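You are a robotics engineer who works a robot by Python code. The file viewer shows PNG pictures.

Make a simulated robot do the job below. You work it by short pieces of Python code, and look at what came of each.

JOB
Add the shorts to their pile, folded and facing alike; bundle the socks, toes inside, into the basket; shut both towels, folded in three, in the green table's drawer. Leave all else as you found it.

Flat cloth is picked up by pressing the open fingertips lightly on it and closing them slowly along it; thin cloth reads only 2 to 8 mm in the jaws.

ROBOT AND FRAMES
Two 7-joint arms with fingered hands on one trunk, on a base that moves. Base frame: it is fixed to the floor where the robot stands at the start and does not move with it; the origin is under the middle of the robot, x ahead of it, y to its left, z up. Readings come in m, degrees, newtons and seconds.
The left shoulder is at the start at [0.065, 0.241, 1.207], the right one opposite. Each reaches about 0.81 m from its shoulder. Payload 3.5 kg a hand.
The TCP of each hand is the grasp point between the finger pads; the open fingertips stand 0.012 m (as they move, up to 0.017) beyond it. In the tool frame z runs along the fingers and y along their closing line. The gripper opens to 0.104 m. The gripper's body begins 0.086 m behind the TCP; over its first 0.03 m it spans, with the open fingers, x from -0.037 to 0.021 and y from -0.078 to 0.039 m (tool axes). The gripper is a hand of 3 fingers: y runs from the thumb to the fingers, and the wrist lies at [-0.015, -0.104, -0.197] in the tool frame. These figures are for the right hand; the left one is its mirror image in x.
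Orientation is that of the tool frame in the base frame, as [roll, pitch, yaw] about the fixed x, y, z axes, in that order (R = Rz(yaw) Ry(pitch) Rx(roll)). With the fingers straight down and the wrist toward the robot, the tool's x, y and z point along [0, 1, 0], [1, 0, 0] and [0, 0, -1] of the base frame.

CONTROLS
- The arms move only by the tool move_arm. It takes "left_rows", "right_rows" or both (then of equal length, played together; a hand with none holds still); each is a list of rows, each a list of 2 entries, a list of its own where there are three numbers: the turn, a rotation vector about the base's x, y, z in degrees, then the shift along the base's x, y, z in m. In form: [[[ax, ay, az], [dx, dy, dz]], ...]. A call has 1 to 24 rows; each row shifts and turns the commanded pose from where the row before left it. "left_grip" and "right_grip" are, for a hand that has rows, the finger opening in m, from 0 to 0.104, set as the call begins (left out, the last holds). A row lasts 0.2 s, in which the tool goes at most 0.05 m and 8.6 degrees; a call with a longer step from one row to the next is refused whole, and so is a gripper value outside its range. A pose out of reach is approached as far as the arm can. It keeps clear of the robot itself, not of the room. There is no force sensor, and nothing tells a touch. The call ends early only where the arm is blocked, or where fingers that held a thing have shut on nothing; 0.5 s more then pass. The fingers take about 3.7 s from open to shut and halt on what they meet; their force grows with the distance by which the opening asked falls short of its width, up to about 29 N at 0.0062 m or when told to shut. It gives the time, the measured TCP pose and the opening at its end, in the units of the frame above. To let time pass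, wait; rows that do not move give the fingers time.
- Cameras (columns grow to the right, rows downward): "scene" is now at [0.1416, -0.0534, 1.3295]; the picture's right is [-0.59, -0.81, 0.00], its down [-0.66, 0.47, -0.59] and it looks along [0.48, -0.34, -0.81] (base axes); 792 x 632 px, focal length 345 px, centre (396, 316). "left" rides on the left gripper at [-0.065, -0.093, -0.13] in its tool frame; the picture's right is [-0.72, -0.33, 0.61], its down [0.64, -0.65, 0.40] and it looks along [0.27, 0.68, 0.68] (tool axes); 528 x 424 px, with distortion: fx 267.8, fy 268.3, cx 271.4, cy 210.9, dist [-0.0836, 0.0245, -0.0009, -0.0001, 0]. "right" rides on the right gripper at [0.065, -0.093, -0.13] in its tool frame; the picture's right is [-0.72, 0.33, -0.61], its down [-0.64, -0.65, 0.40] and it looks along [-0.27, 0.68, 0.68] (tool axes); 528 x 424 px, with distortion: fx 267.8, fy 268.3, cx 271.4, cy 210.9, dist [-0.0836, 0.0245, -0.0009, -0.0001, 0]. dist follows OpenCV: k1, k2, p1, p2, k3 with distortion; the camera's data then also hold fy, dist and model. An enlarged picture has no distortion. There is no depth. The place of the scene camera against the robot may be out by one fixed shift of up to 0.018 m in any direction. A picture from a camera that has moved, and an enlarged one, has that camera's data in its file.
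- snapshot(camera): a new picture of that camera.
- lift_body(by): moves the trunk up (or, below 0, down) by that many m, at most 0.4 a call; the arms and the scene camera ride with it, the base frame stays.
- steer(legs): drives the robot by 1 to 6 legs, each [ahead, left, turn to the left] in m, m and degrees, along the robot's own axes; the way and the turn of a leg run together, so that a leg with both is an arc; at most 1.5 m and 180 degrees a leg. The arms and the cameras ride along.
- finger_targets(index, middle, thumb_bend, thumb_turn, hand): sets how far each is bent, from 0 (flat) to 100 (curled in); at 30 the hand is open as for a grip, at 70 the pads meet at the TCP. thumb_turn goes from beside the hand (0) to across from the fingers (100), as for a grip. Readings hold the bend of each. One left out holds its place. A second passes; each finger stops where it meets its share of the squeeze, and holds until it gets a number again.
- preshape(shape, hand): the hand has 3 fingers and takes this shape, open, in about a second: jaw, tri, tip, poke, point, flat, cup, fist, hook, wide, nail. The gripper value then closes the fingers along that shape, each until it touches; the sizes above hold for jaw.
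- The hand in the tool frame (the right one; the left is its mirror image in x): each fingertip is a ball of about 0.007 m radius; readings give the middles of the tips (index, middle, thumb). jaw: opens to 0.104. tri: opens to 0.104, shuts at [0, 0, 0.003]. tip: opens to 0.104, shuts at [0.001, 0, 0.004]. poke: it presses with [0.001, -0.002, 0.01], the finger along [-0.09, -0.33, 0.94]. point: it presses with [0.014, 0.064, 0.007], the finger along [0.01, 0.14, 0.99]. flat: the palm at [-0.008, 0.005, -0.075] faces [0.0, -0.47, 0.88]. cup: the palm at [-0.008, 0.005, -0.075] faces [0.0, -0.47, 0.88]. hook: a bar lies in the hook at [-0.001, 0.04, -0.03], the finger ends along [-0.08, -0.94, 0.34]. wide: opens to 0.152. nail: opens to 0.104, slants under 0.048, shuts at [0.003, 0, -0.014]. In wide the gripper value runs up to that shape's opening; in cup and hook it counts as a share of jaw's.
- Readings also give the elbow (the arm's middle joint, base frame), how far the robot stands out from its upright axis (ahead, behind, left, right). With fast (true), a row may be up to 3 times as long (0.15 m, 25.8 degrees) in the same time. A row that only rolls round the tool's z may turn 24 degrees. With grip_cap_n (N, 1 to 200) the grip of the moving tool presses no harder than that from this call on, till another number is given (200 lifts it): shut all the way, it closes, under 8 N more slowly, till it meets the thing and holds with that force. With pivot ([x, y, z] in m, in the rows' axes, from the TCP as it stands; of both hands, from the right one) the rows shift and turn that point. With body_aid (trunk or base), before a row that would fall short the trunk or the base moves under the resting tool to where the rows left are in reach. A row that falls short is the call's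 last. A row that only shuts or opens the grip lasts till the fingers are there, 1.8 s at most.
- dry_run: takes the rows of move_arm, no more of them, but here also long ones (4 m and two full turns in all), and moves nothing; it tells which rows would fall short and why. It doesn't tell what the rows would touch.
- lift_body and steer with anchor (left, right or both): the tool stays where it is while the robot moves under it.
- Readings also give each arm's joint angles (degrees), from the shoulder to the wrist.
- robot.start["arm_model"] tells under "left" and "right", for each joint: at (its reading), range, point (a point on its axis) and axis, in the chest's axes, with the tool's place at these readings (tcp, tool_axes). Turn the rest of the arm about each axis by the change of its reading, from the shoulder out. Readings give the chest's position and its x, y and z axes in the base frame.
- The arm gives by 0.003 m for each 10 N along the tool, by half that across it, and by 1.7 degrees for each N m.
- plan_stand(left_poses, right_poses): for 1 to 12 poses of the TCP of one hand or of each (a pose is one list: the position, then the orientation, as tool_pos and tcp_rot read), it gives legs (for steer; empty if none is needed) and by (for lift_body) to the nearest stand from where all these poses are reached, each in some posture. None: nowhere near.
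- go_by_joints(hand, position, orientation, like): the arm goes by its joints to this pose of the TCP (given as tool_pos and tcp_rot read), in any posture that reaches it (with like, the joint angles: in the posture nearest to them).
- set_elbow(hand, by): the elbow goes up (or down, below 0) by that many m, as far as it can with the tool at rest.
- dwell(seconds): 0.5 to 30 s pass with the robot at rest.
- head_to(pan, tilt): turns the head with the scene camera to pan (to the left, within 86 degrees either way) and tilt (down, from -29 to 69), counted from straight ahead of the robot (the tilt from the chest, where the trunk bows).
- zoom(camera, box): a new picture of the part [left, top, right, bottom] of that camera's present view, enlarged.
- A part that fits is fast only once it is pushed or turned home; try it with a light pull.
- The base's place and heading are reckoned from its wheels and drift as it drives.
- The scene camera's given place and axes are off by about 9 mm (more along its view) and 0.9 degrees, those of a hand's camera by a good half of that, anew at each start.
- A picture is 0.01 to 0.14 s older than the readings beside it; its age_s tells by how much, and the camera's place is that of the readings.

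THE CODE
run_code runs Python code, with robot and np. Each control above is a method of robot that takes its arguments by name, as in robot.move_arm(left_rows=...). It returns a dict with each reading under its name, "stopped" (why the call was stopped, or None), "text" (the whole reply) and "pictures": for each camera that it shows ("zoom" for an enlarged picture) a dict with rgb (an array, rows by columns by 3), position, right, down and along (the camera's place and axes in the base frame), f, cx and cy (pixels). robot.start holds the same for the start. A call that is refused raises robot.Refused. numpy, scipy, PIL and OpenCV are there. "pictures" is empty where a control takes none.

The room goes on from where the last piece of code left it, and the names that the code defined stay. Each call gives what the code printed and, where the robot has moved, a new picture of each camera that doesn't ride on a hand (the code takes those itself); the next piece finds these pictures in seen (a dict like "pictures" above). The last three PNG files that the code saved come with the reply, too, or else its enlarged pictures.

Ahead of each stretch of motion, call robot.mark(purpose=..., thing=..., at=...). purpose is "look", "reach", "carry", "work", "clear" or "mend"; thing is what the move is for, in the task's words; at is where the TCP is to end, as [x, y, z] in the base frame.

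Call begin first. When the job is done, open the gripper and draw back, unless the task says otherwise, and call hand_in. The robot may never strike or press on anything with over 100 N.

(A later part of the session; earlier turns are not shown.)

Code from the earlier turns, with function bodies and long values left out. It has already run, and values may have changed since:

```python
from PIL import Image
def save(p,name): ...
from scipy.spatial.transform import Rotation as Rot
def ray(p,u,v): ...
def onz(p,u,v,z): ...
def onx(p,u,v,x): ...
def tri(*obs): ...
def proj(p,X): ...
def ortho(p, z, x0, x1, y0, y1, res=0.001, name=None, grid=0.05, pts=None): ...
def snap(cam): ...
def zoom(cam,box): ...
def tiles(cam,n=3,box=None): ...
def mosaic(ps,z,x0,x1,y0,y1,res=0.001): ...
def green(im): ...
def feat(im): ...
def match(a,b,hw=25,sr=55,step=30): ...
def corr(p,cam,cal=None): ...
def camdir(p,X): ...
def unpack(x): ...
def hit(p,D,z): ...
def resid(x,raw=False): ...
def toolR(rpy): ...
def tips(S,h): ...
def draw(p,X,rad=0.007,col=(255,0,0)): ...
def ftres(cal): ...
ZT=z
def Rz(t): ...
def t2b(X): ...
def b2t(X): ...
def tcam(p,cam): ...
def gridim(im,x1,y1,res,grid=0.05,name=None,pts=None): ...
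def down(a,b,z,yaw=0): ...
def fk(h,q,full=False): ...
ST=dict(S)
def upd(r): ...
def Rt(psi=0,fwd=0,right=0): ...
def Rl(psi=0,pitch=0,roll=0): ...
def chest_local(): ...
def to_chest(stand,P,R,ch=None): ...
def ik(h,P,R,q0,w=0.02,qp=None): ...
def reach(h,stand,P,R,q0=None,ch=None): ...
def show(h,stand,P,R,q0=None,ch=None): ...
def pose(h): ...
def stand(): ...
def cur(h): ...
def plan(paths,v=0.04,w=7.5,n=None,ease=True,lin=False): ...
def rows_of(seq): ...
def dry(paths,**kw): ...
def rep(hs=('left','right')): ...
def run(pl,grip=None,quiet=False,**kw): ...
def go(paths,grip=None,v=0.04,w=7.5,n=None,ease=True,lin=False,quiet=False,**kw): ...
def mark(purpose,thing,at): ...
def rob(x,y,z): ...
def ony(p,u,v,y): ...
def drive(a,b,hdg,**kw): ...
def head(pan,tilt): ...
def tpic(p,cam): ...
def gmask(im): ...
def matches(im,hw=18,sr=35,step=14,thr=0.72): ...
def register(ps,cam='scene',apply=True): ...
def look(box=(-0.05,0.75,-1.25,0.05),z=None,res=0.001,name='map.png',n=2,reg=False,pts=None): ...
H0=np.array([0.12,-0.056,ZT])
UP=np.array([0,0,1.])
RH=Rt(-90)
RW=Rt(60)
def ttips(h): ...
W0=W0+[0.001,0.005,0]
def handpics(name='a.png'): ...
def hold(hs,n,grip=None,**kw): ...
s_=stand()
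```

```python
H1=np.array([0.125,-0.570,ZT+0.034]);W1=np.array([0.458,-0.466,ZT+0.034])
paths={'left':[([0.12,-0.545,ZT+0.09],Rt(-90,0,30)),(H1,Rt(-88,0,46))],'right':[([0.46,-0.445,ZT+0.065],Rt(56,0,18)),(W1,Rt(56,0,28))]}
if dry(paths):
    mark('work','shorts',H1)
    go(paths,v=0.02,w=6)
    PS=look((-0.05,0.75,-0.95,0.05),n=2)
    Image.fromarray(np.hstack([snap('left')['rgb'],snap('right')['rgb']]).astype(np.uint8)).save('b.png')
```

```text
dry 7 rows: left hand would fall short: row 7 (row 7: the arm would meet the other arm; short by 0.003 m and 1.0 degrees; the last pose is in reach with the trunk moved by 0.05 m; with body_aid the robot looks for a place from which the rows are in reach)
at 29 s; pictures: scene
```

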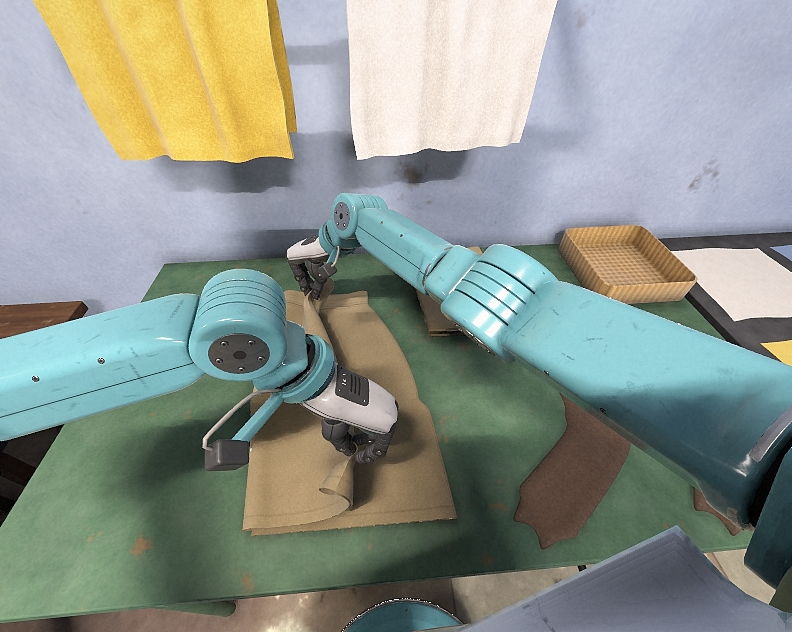

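```python
paths={'left':[([0.12,-0.545,ZT+0.09],Rt(-85,0,25)),(H1,Rt(-80,0,38))],'right':[([0.46,-0.445,ZT+0.065],Rt(56,0,18)),(W1,Rt(56,0,28))]}
ext={'left':paths['left']+[(H1+[0,-0.025,0.02],Rt(-80,0,38))],'right':paths['right']+[(W1+[0,-0.025,0.02],Rt(56,0,28))]}
dry(ext)
if dry(paths):
    mark('work','shorts',H1)
    go(paths,v=0.02,w=6)
    PS=look((-0.05,0.75,-0.95,0.05),n=2)
    Image.fromarray(np.hstack([snap('left')['rgb'],snap('right')['rgb']]).astype(np.uint8)).save('b.png')
```

```text
dry 6 rows: every row is in reach
dry 6 rows: every row is in reach
left t=31.0 P [ 0.1248 -0.5697  0.8329] w 0.0003 bend [71.0, 71.0, 70.0, 100.0] q [ 68 -14 -94  81  56 -90   0] err [-0.2  0.3  0. ] 0.2
right t=31.0 P [ 0.4575 -0.466   0.8337] w 0.0000 bend [71.0, 71.0, 65.0, 100.0] q [ 55   7 -22  37  80 -48 -57] err [-0.5 -0.   0.8] 0.2
at 31 s; pictures: scene, map.png, b.png
```

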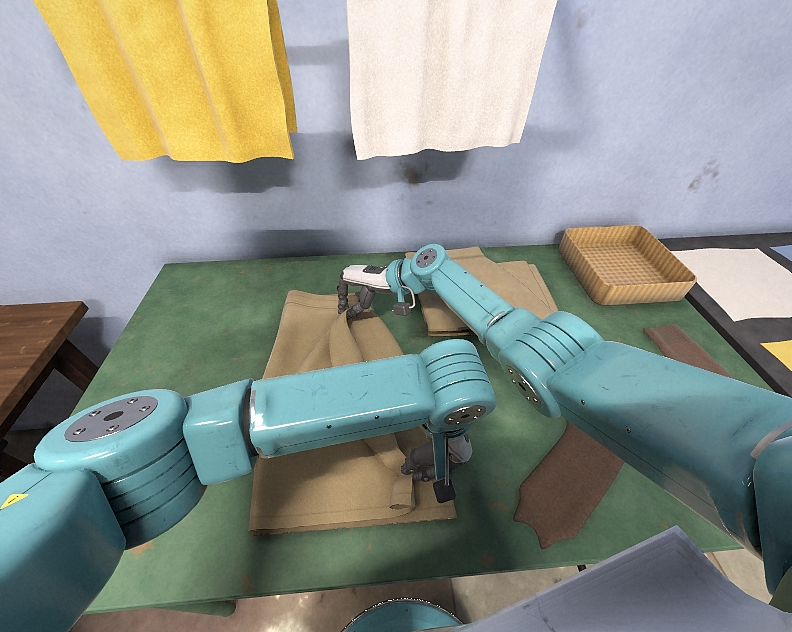

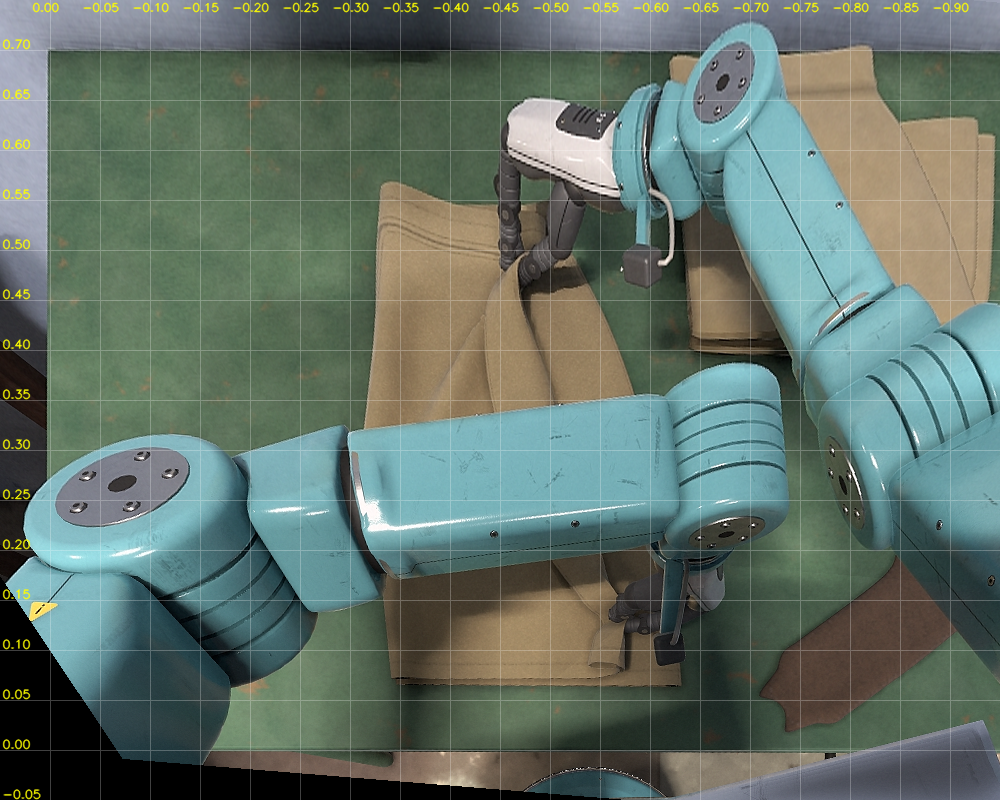

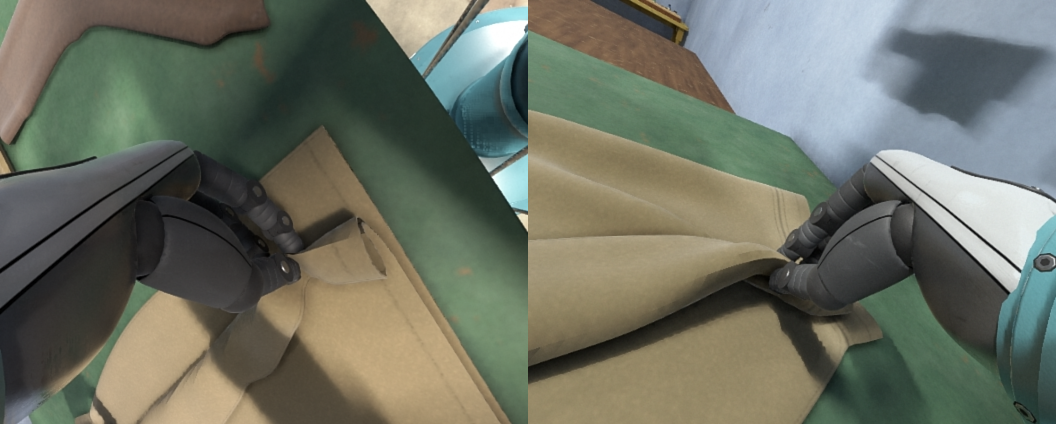

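```python
RHe=Rt(-80,0,38);RWe=Rt(56,0,28)
paths={'left':[(H1+[0,-0.035,-0.002],Rt(-80,0,28)),(H1+[0,-0.075,0.004],Rt(-80,0,15)),(H1+[0,-0.085,0.05],Rt(-80,0,5))],
       'right':[(W1+[0,-0.035,-0.002],RWe),(W1+[0,-0.075,0.004],Rt(50,0,22)),(W1+[-0.02,-0.10,0.05],Rt(40,0,15))]}
if dry(paths):
    mark('clear','shorts',paths['left'][-1][0])
    pl=plan(paths,v=0.016,w=5)
    pl={h:[q[0]]*3+q for h,q in pl.items()}
    run(pl,grip={'left':0.03,'right':0.03})
    Image.fromarray(np.hstack([snap('left')['rgb'],snap('right')['rgb']]).astype(np.uint8)).save('b.png')
```

```text
dry 6 rows: every row is in reach
left t=35.5 P [ 0.1246 -0.6547  0.8828] w 0.0315 bend [58.0, 59.0, 58.0, 100.0] q [ 68  -7 -86  93  59 -66   3] err [-0.4  0.3 -0.1] 0.2
right t=35.5 P [ 0.4379 -0.565   0.883 ] w 0.0297 bend [58.0, 59.0, 59.0, 100.0] q [ 46  26 -29  79  53 -58  -4] err [-0.1  1.   0.1] 0.2
at 36 s; pictures: scene, b.png
```

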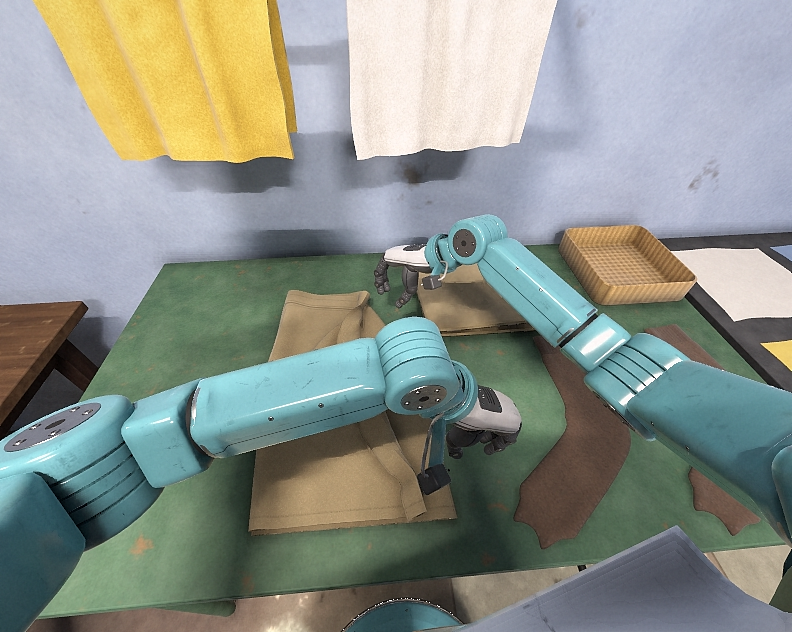

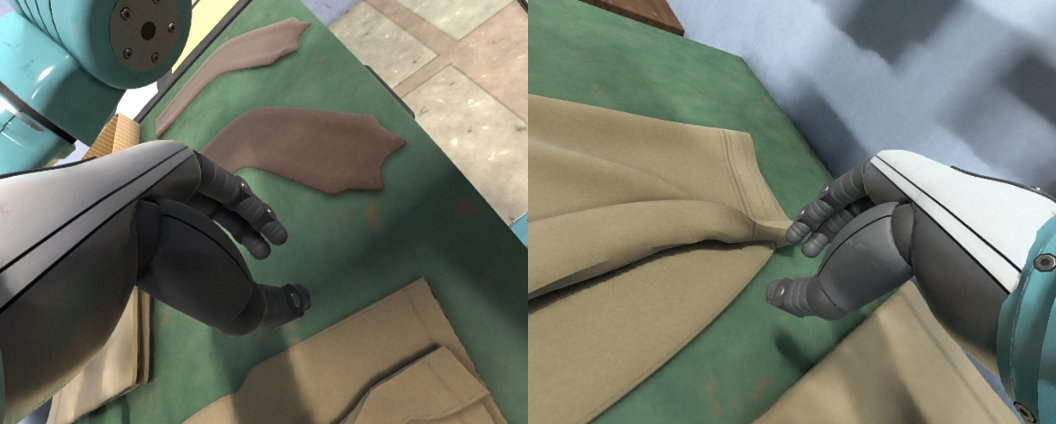

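```python
paths={'left':[([0.14,-0.50,0.92],Rt(-75,0,0)),([0.19,-0.33,0.90],Rt(-65))]}
if dry(paths):
    mark('clear','shorts',paths['left'][-1][0])
    go(paths)
    PS=look((0,0.62,-0.72,-0.25),z=ZT+0.008,res=0.0007,n=3)
    save(zoom('scene',[230,270,500,545]),'a.png')
    Image.fromarray(np.hstack([snap('left')['rgb'],snap('right')['rgb']]).astype(np.uint8)).save('b.png')
```

```text
dry 10 rows: every row is in reach
left t=37.9 P [ 0.1892 -0.3298  0.8995] w 0.0315 bend [58.0, 59.0, 58.0, 100.0] q [ 68  46 -73 108  84 -57 -26] err [-0.8  0.2 -0.5] 0.3
at 38 s; pictures: scene, map.png, a.png, b.png
```

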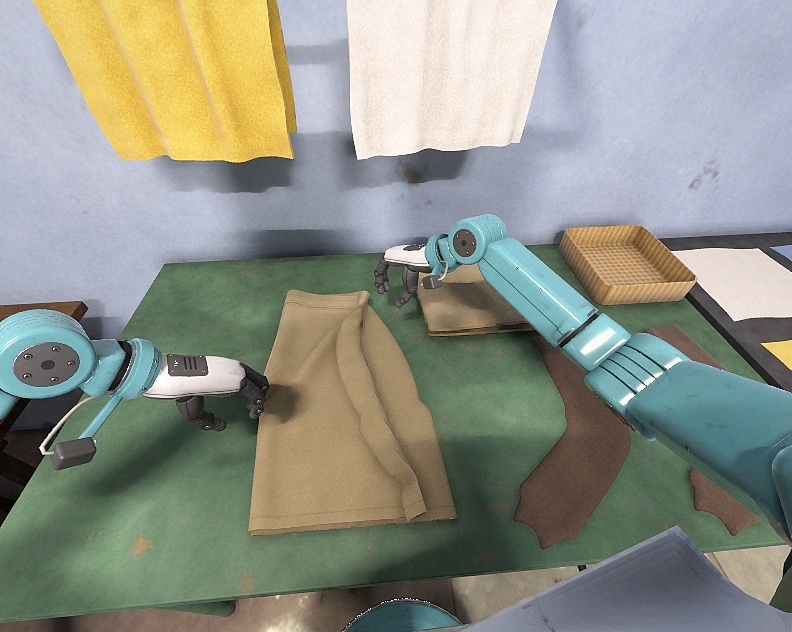

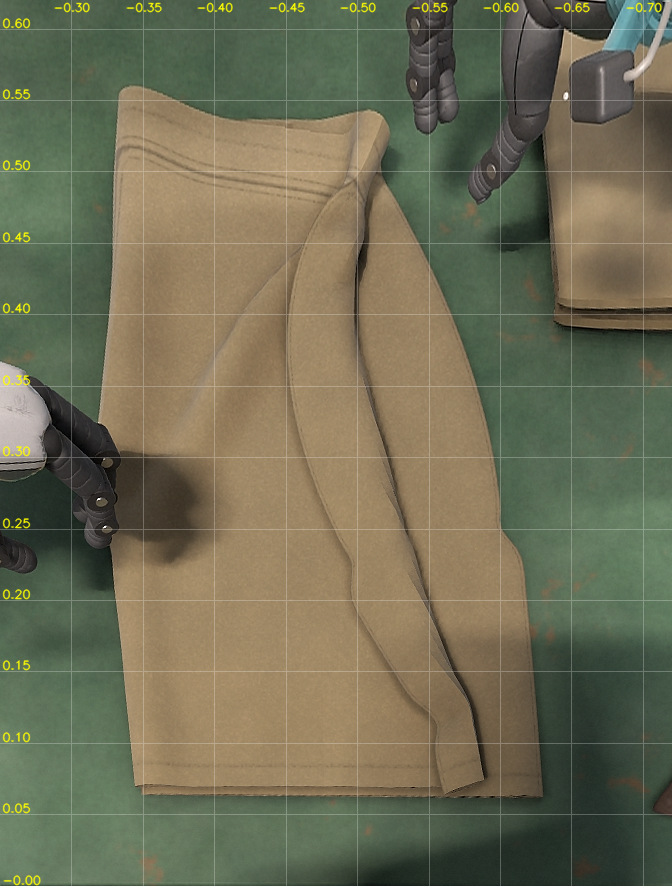

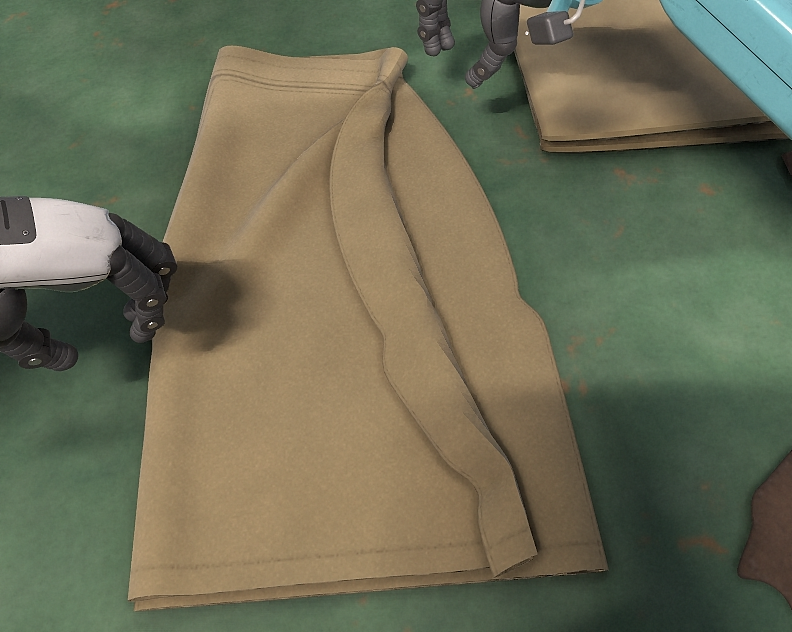

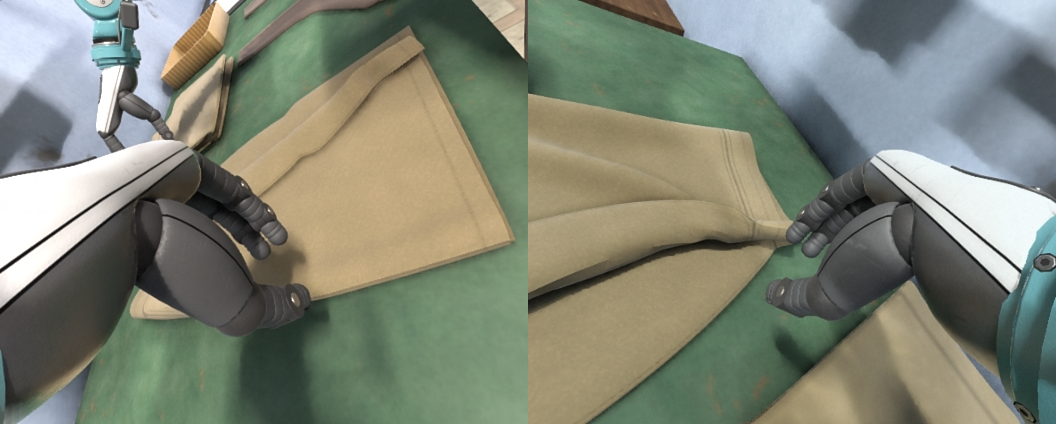

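```python
def tipmodel(h,w):
    s_=1 if h=='right' else -1;y=w/2+0.007
    return np.array([[0.006*s_,y,0.004],[-0.011*s_,y,0.004],[0,-y,0.0033]])
def tcp_for(h,R,w,ab,zball):
    T=tipmodel(h,w)@R.T;return np.array([ab[0],ab[1],zball+0.007-T[:,2].min()])
RLc=Rt(-12);CL=np.array([0.297,-0.348,ZT])
RS=Rl(15,1.8,0);RS=Rot.from_rotvec(np.radians(20)*(Rz(np.radians(15))@[1,0,0])).as_matrix()@Rt(15);RS=Rot.from_rotvec(np.radians(-1.8)*(Rz(np.radians(15))@[0,1,0])).as_matrix()@RS
print((tipmodel('right',0.104)@RS.T))
S0=tcp_for('right',RS,0.104,(0.30,-0.487),ZT+0.009);print(S0)
paths={'left':[(CL+[-0.01,0,0.06],Rt(-20)),(CL+0.020*UP,RLc)],'right':[(S0+[0.01,-0.015,0.05],RS),(S0,RS)]}
if dry(paths):
    mark('mend','shorts',S0)
    go(paths,grip={'left':0.06,'right':0.104},v=0.025,w=5.5)
    print(ttips('left'),ttips('right'))
    Image.fromarray(np.hstack([snap('left')['rgb'],snap('right')['rgb']]).astype(np.uint8)).save('b.png')
    save(zoom('scene',[230,270,500,485]),'a.png')
```

```text
[[ 0.0552  0.022   0.0001]
 [ 0.0595  0.0067 -0.0057]
 [-0.0572 -0.0141 -0.005 ]]
[ 0.3    -0.487   0.8205]
dry 9 rows: every row is in reach
left t=40.9 P [ 0.2965 -0.3476  0.8191] w 0.0581 bend [47.0, 47.0, 49.0, 100.0] q [ 60  27 -74  91  34 -58  40] err [-0.5  0.4  0.2] 0.2
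right t=40.9 P [ 0.3    -0.4859  0.821 ] w 0.0976 bend [31.0, 30.0, 34.0, 97.0] q [ 24  15 -33 103  14 -67  43] err [0.  1.1 0.5] 0.1
[[ 0.3318 -0.3613  0.8144]
 [ 0.3352 -0.3439  0.8152]
 [ 0.26   -0.3399  0.8163]] [[ 0.3533 -0.4649  0.8217]
 [ 0.3596 -0.4786  0.8162]
 [ 0.2414 -0.5016  0.818 ]]
at 42 s; pictures: scene, b.png, a.png
```

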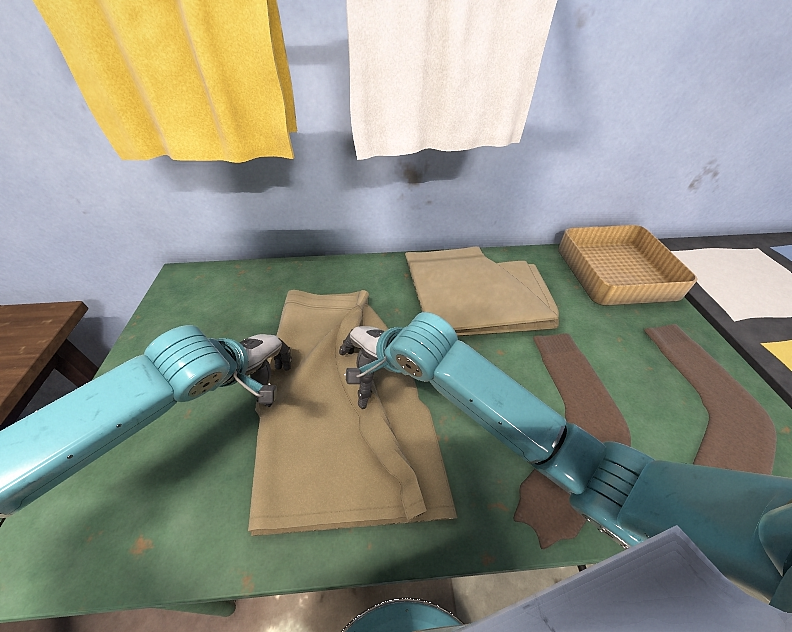

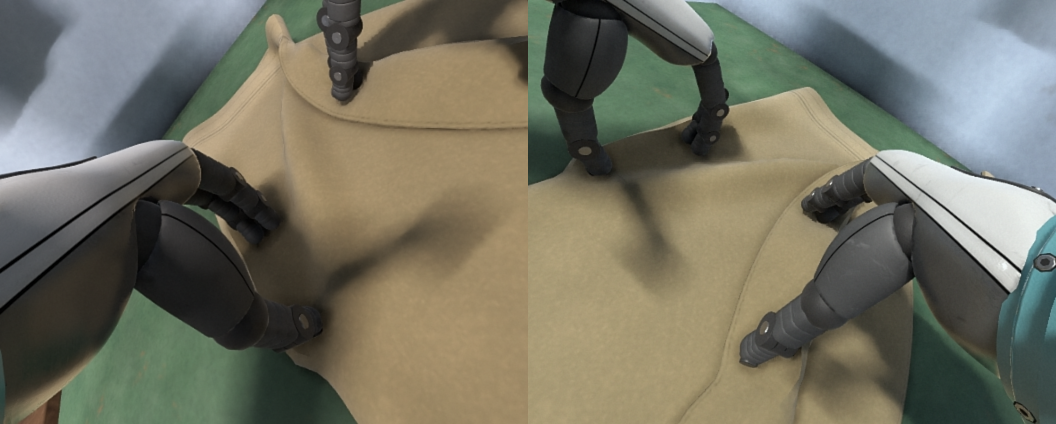

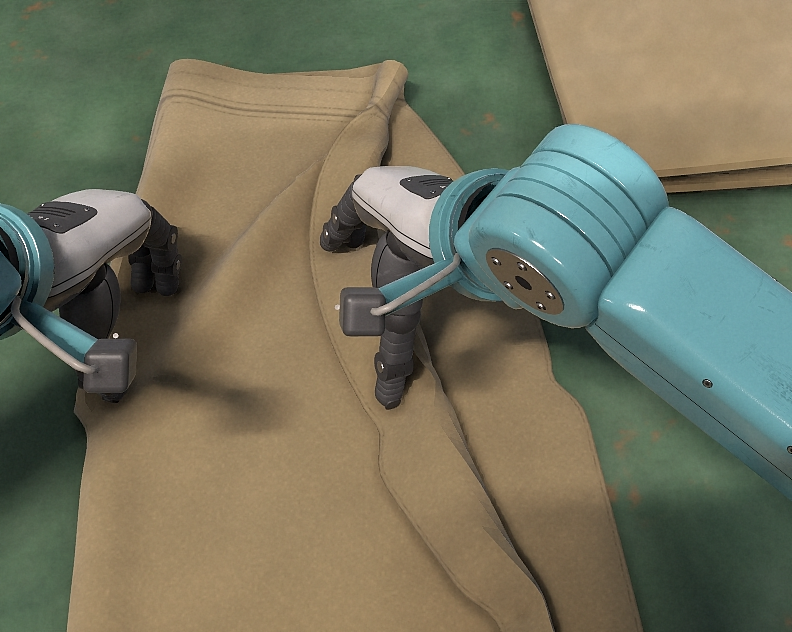

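```python
go({'left':[(CL+0.016*UP,RLc)],'right':[(S0-0.003*UP,RS)]},n=1)
dS=np.array([0.2,-0.98,0])
go({'right':[(S0-0.003*UP+0.045*dS,RS)]},v=0.01)
rep()
Image.fromarray(np.hstack([snap('left')['rgb'],snap('right')['rgb']]).astype(np.uint8)).save('b.png')
save(zoom('scene',[210,270,540,533]),'a.png')
```

```text
left t=44.5 P [ 0.2964 -0.3476  0.8161] w 0.0581 bend [47.0, 47.0, 49.0, 100.0] q [ 59  27 -74  91  34 -58  40] err [-0.6  0.4  1.2] 0.1
right t=44.5 P [ 0.3001 -0.4861  0.8193] w 0.0976 bend [31.0, 30.0, 34.0, 97.0] q [ 24  15 -33 103  14 -66  43] err [0.1 0.9 1.8] 0.2
right t=46.3 P [ 0.3094 -0.5302  0.8186] w 0.0945 bend [31.0, 30.0, 38.0, 97.0] q [ 22  21 -29 105  20 -65  40] err [0.4 0.9 1.1] 0.1
left t=46.3 P [ 0.2963 -0.3478  0.8163] w 0.0626 bend [47.0, 47.0, 44.0, 100.0] q [ 59  27 -74  91  34 -58  40] err [-0.7  0.2  1.4] 0.1
right t=46.3 P [ 0.3094 -0.5302  0.8186] w 0.0945 bend [31.0, 30.0, 38.0, 97.0] q [ 22  21 -29 105  20 -65  40] err [0.4 0.9 1.1] 0.1
at 47 s; pictures: scene, b.png, a.png
```

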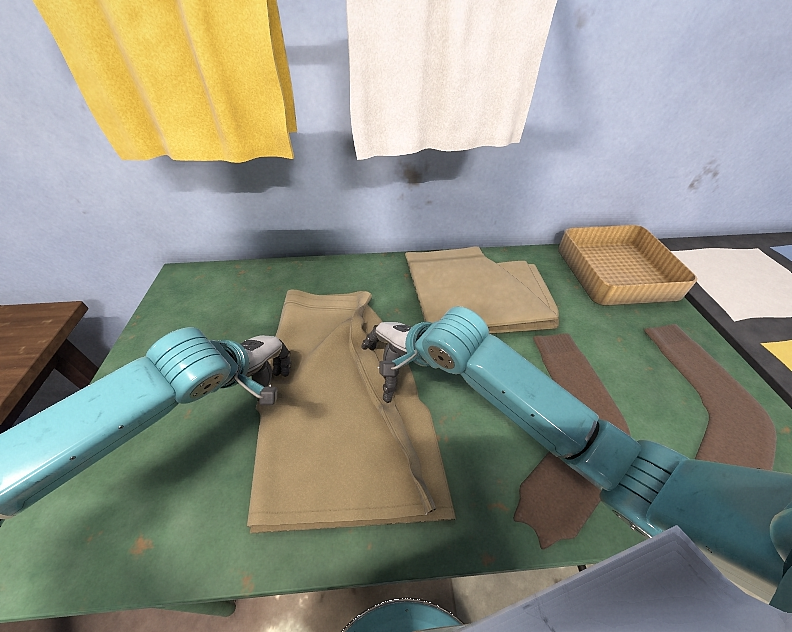

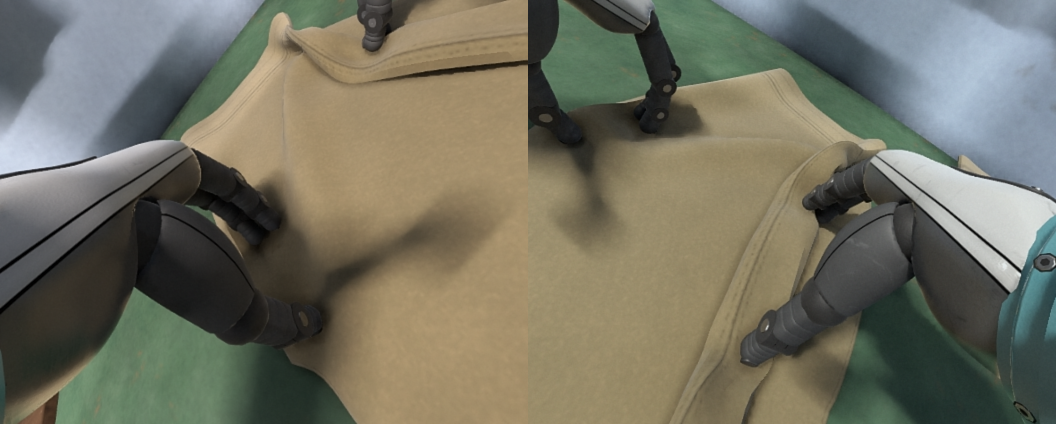

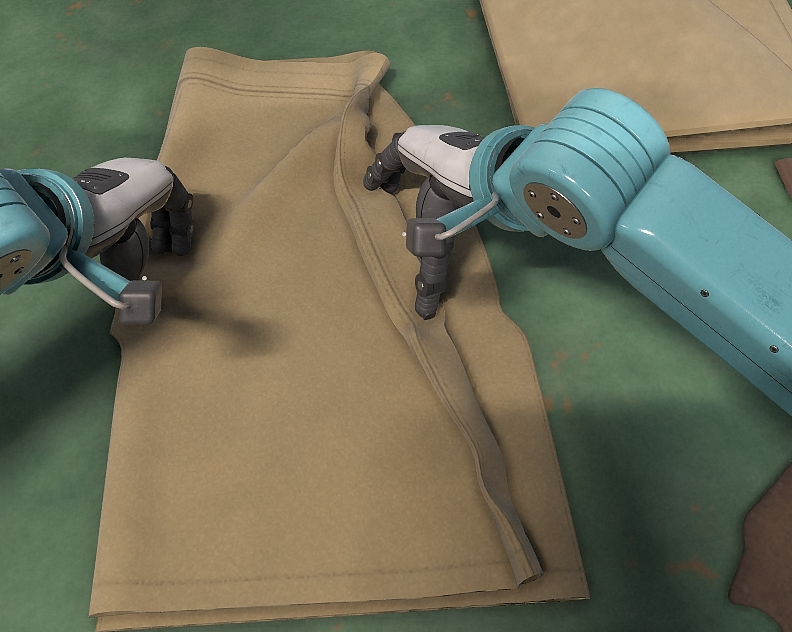

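```python
go({'right':[(S0-0.0035*UP+0.075*dS,RS),(S0+0.095*dS+0.02*UP,RS),(S0+0.11*dS+0.05*UP,Rt(15,0,10))]},v=0.012,w=4)
rep(['left'])
Image.fromarray(np.hstack([snap('left')['rgb'],snap('right')['rgb']]).astype(np.uint8)).save('b.png')
save(zoom('scene',[210,270,540,533]),'a.png')
```

```text
right t=50.1 P [ 0.3224 -0.594   0.8709] w 0.0990 bend [30.0, 30.0, 34.0, 97.0] q [ 26  29 -27 115  21 -78  39] err [0.4 0.8 0.4] 0.3
left t=50.1 P [ 0.2967 -0.3479  0.8163] w 0.0336 bend [56.0, 57.0, 57.0, 100.0] q [ 59  27 -74  91  34 -58  40] err [-0.3  0.1  1.4] 0.1
at 50 s; pictures: scene, b.png, a.png
```

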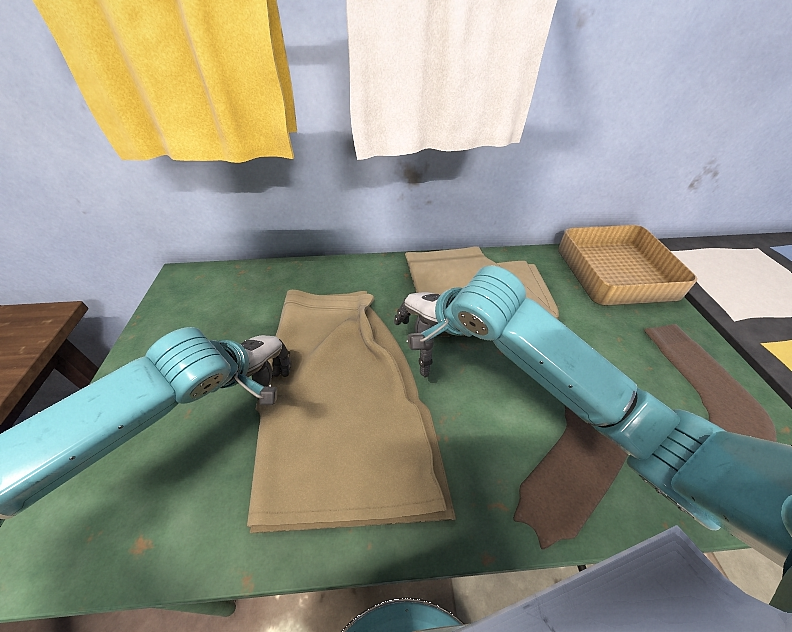

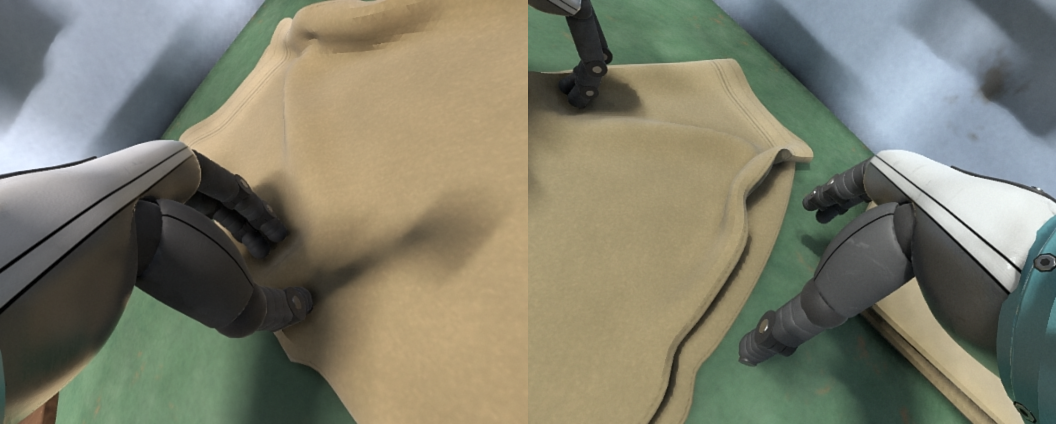

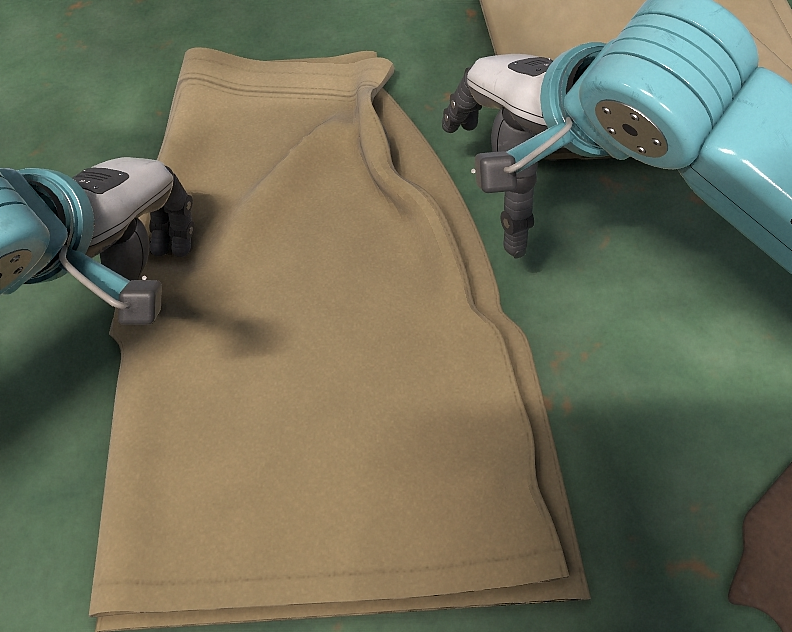

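```python
print(ST['left_fingertips'],ttips('left'))
save(zoom('left',[180,150,400,327]),'a.png')
save(zoom('right',[0,30,150,150]),'b.png')
PS=look((0,0.62,-0.72,-0.25),z=ZT+0.006,res=0.0007,n=3,pts=ttips('left'))
```

```text
[[-0.0063, 0.0252, 0.0035], [0.0107, 0.0252, 0.0045], [0.0004, -0.0249, 0.0033]] [[ 0.32   -0.3593  0.8128]
 [ 0.3236 -0.3427  0.8118]
 [ 0.2724 -0.3423  0.813 ]]
at 50 s; pictures: a.png, b.png, map.png
```

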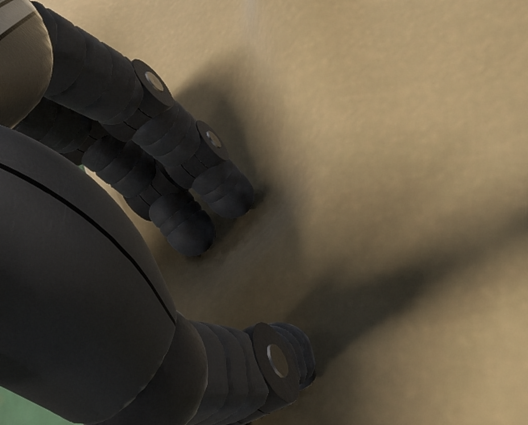

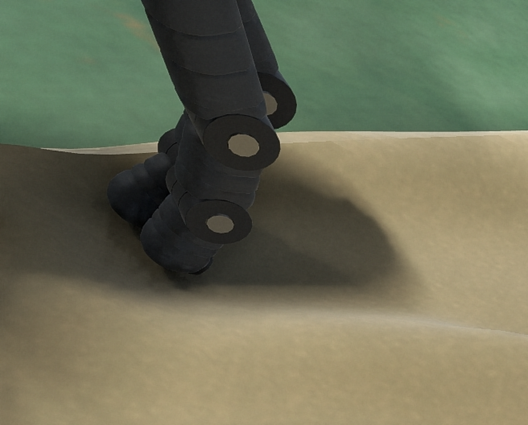

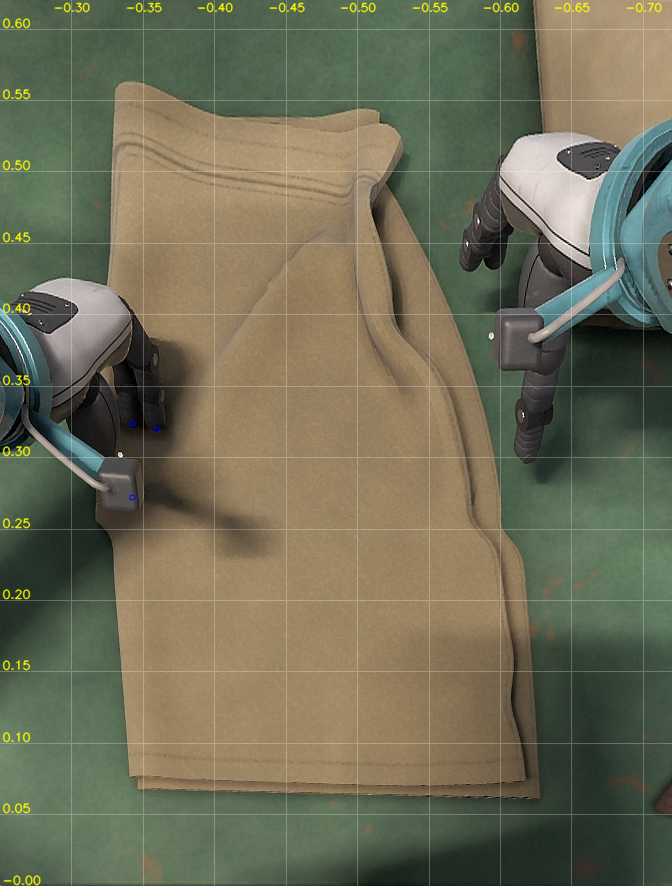

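```python
RRc=Rt(8);CR=np.array([0.295,-0.553,ZT]);CL=np.array([0.297,-0.350,ZT])
paths={'left':[(CL+0.032*UP,RLc),(CL+0.032*UP,RLc),(CL+0.0145*UP,RLc)],'right':[(CR+[0.005,-0.01,0.05],Rt(10,0,3)),(CR+0.032*UP,RRc),(CR+0.0145*UP,RRc)]}
if dry(paths):
    mark('reach','shorts',CR+0.015*UP)
    go(paths,grip={'left':0.075,'right':0.075},v=0.009,w=3)
    print(ttips('left'),ttips('right'))
    handpics('b.png')
```

```text
dry 4 rows: every row is in reach
left t=52.8 P [ 0.2967 -0.3503  0.8152] w 0.0742 bend [42.0, 42.0, 41.0, 99.0] q [ 59  27 -74  91  33 -58  40] err [-0.3 -0.3  1.8] 0.1
right t=52.8 P [ 0.2953 -0.5514  0.8157] w 0.0763 bend [41.0, 41.0, 41.0, 99.0] q [ 27  19 -41 108   0 -86  49] err [0.3 1.6 2.3] 0.3
[[ 0.3388 -0.3659  0.8111]
 [ 0.3424 -0.3491  0.811 ]
 [ 0.2513 -0.3412  0.8122]] [[ 0.3385 -0.5392  0.812 ]
 [ 0.3403 -0.5562  0.8122]
 [ 0.2511 -0.5577  0.8127]]
at 53 s; pictures: scene, b.png
```

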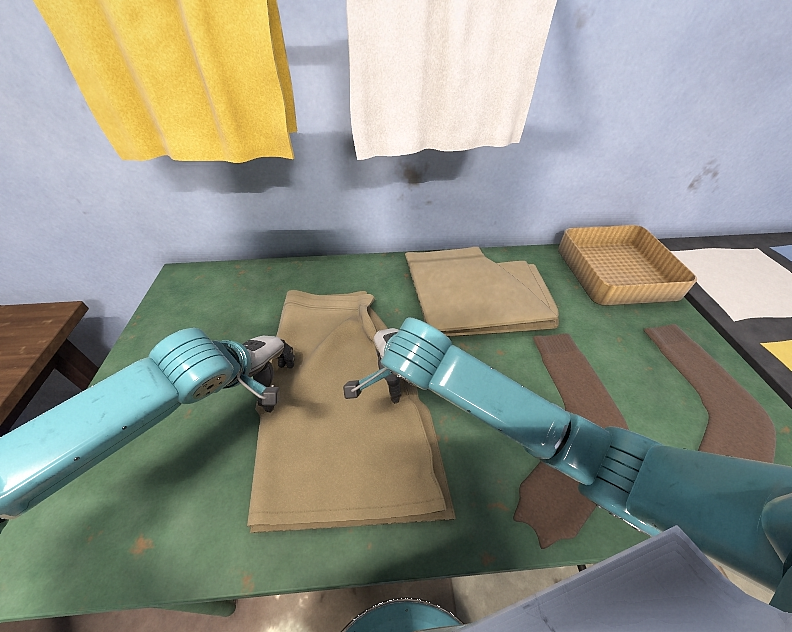

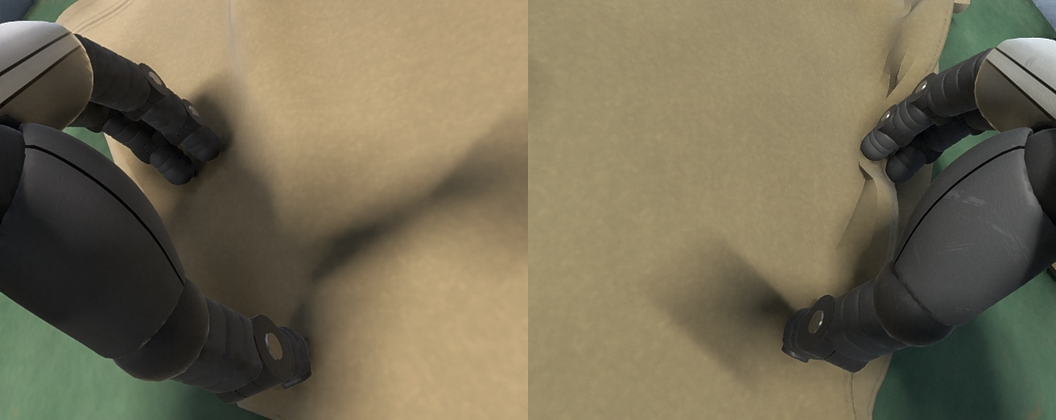

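```python
go({'left':[(CL+0.013*UP,RLc)],'right':[(CR+0.013*UP,RRc)]},grip={'left':0,'right':0},n=14,ease=False)
print(ST['left_fingertips'],ST['right_fingertips'])
handpics('b.png')
save(zoom('scene',[210,270,540,533]),'a.png')
```

```text
left t=59.4 P [ 0.2959 -0.3518  0.8162] w 0.0000 bend [71.0, 72.0, 62.0, 100.0] q [ 59  27 -74  91  34 -58  40] err [-1.1 -1.8  4.3] 0.2
right t=59.4 P [ 0.2952 -0.5507  0.8166] w 0.0000 bend [70.0, 72.0, 65.0, 100.0] q [ 28  19 -41 108   0 -86  49] err [0.2 2.3 4.7] 0.4
[[-0.0058, 0.0003, 0.0029], [0.0088, 0.0, 0.0032], [0.0002, -0.017, 0.0024]] [[0.0064, 0.0011, 0.0039], [-0.0117, -0.0001, 0.0035], [0.0003, -0.016, 0.004]]
at 59 s; pictures: scene, b.png, a.png
```

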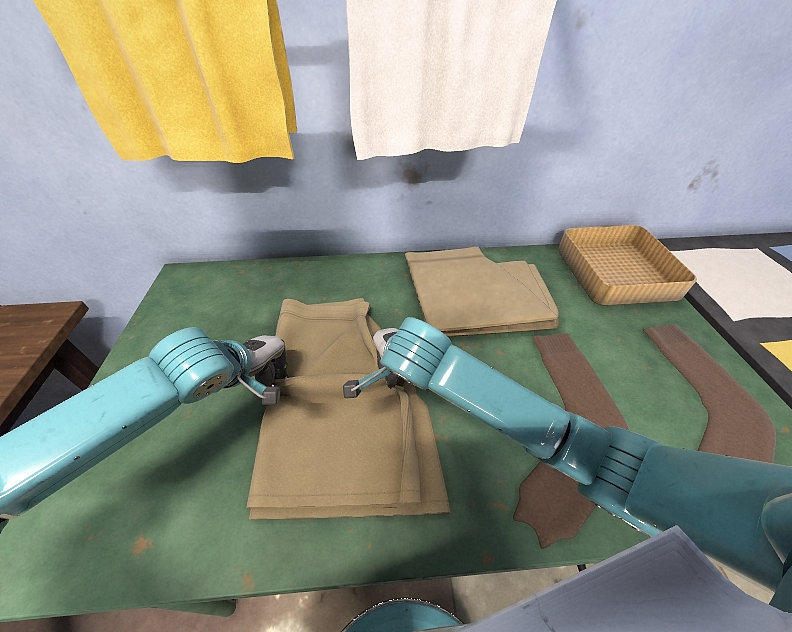

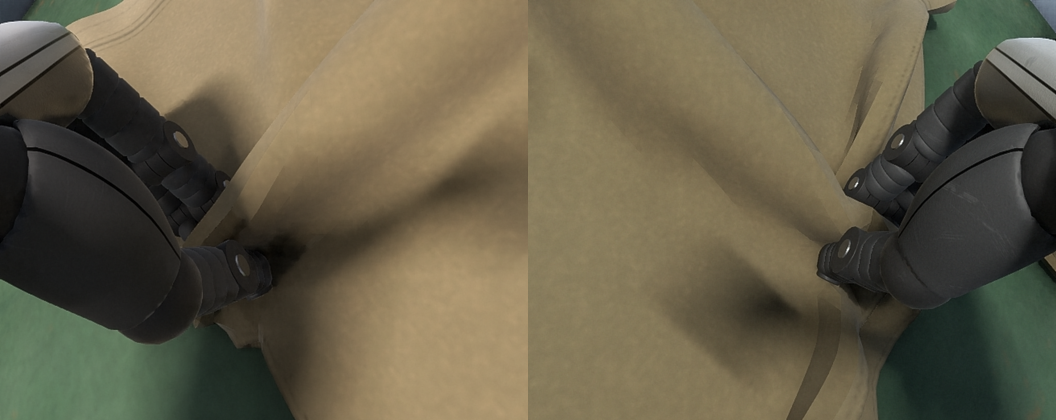

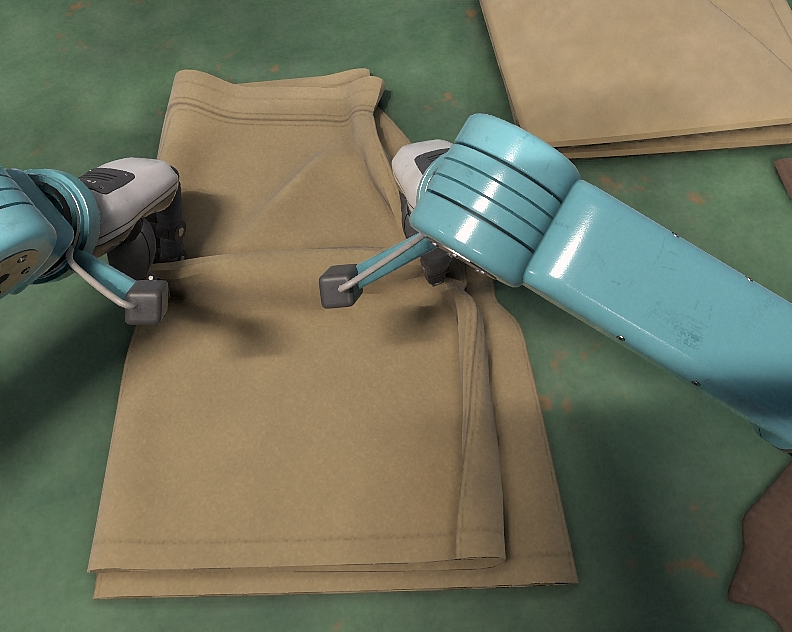

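```python
mark('carry','shorts',CR+0.1*UP)
go({'left':[(CL+[0,0.002,0.10],RLc)],'right':[(CR+[0,-0.002,0.10],RRc)]},v=0.02)
Image.fromarray(np.hstack([snap('left')['rgb'],snap('right')['rgb']]).astype(np.uint8)).save('b.png')
save(zoom('scene',[210,270,540,533]),'a.png')
```

```text
left t=61.1 P [ 0.2959 -0.3498  0.8983] w 0.0000 bend [71.0, 72.0, 63.0, 100.0] q [ 66  29 -70 100  41 -68  41] err [-1.1 -1.8 -0.6] 0.3
right t=61.1 P [ 0.2949 -0.5526  0.8993] w 0.0000 bend [70.0, 71.0, 66.0, 100.0] q [  34   17  -37  117    5 -101   45] err [-0.1  2.4  0.4] 0.1
at 61 s; pictures: scene, b.png, a.png
```

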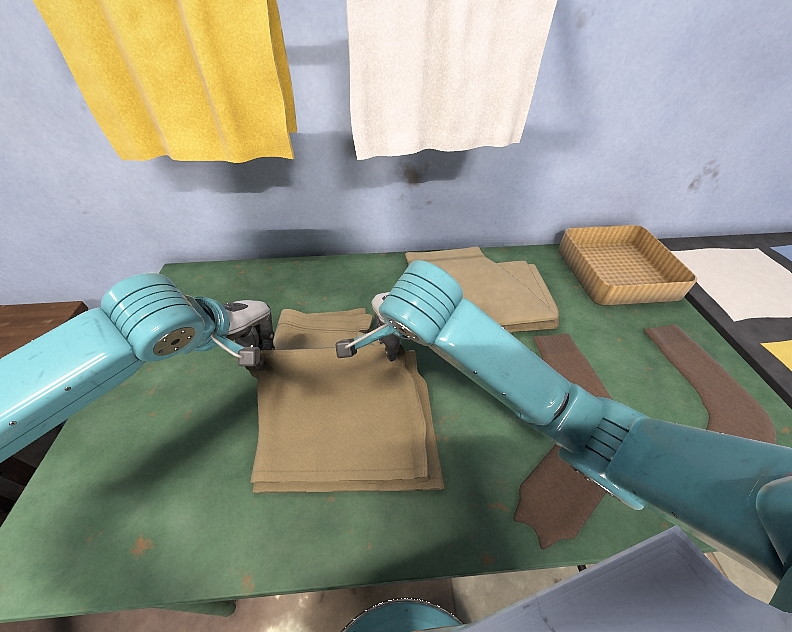

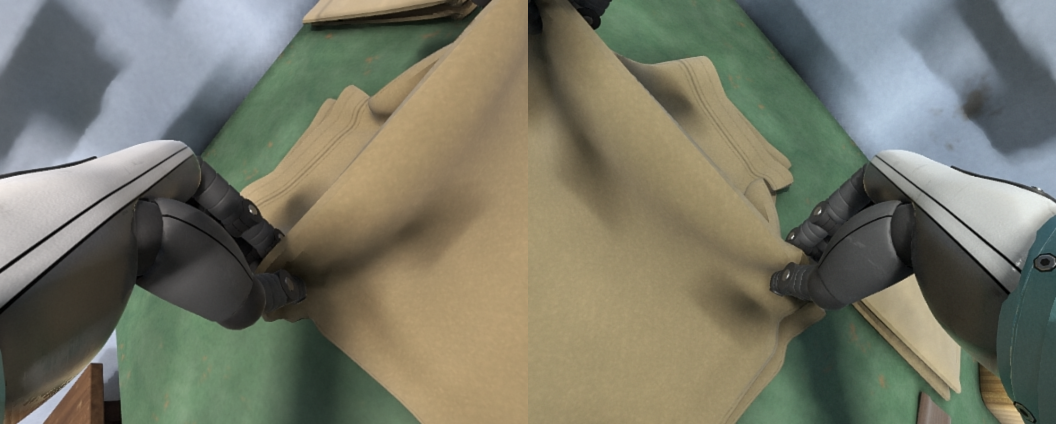

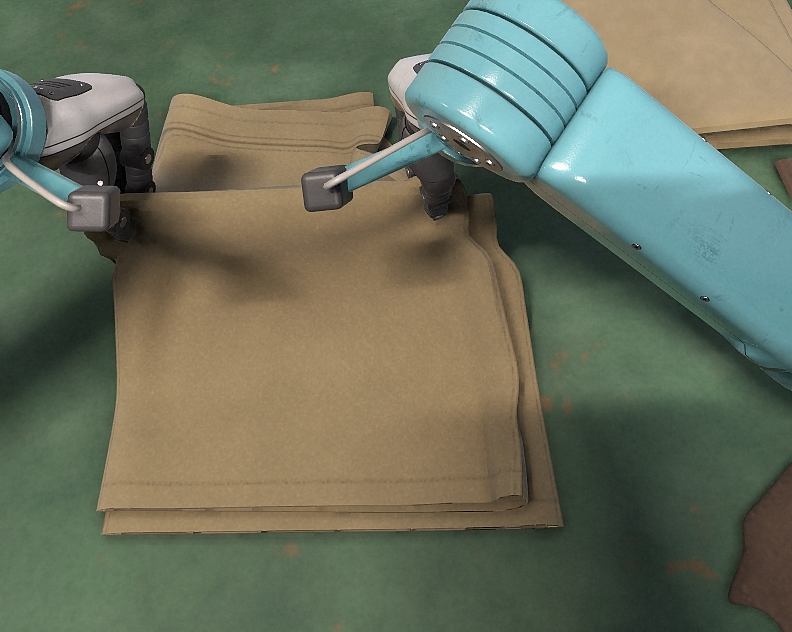

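```python
def from_stand(st,P,R):
    "pose now that becomes (P,R) after driving to stand st"
    s_=stand();D=Rz(np.radians(s_[2]-st[2]))
    return np.array([s_[0],s_[1],0])+D@(np.asarray(P,float)-[st[0],st[1],0]),D@R
STP=(-0.195,-0.757,1.0)
def pairpose(a,z,tilt,yaw=2.0,bc=-0.757,hw=0.102):
    D=Rz(np.radians(yaw));c=np.array([a,bc,z])
    return (c+D@[0,hw,0],D@Rt(-12,tilt)),(c+D@[0,-hw,0],D@Rt(8,tilt))
for a_,z_,t_ in((0.33,1.07,60),(0.5,1.065,70),(0.625,1.06,70),(0.53,0.95,60),(0.435,0.855,45)):
    l,r_=pairpose(a_,z_,t_);show('left',STP,*l,q0=[40,20,-40,80,20,-10,20]);show('right',STP,*r_,q0=[40,20,-40,80,20,-10,20])
l,r_=pairpose(0.33,1.075,60);l=from_stand(STP,*l);r_=from_stand(STP,*r_);print(l[0],r_[0])
paths={'left':[(CL+[0.005,0.004,0.19],Rt(-10,25)),l],'right':[(CR+[0.005,0.0,0.19],Rt(10,25)),r_]}
dry(paths)
```

```text
left [ 0.33 -0.66  1.07] q [ 10.  -2. -26. 131. -31. -42.  11.] err 0.000 0.0 elb [ 0.1   0.22 -0.29] wr [ 0.27  0.12 -0.09] ext 0.293
  right [ 0.33 -0.86  1.07] q [  9.   1. -22. 132. -26. -41.  13.] err 0.000 0.0 elb [ 0.1  -0.23 -0.29] wr [ 0.27 -0.15 -0.1 ] ext 0.288
  left [ 0.5  -0.66  1.06] q [ 31. -14.  -7.  88. -22.  -7.  -1.] err 0.000 0.0 elb [ 0.2   0.16 -0.23] wr [ 0.45  0.12 -0.12] ext 0.458
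  right [ 0.5  -0.86  1.06] q [ 32. -10.  -7.  89. -17.  -8.   2.] err 0.000 0.0 elb [ 0.2  -0.19 -0.24] wr [ 0.45 -0.15 -0.12] ext 0.455
  left [ 0.62 -0.66  1.06] q [ 64. -15.   9.  31. -10.  18. -18.] err 0.000 0.0 elb [ 0.29  0.17 -0.1 ] wr [ 0.57  0.12 -0.11] ext 0.574
  right [ 0.63 -0.86  1.06] q [ 63. -10.   3.  34.  -6.  17. -10.] err 0.000 0.0 elb [ 0.3  -0.19 -0.11] wr [ 0.57 -0.15 -0.11] ext 0.572
  left [ 0.53 -0.66  0.95] q [ 35. -16.   0.  67. -19.   1.  -6.] err 0.000 0.0 elb [ 0.21  0.16 -0.22] wr [ 0.48  0.12 -0.19] ext 0.515
  right [ 0.53 -0.86  0.95] q [ 35. -11.  -2.  68. -13.   0.  -3.] err 0.000 0.0 elb [ 0.21 -0.18 -0.23] wr [ 0.49 -0.15 -0.19] ext 0.513
  left [ 0.43 -0.66  0.86] q [ 17. -12.  -9.  85. -24. -15.   6.] err 0.000 0.0 elb [ 0.13  0.18 -0.27] wr [ 0.41  0.12 -0.24] ext 0.468
  right [ 0.44 -0.86  0.86] q [ 17.  -7.  -9.  85. -19. -15.   8.] err 0.000 0.0 elb [ 0.14 -0.2  -0.28] wr [ 0.41 -0.15 -0.24] ext 0.465
[ 0.2752 -0.3298  1.075 ] [ 0.3289 -0.5266  1.075 ]
dry 10 rows: every row is in reach
at 61 s; pictures: scene
```

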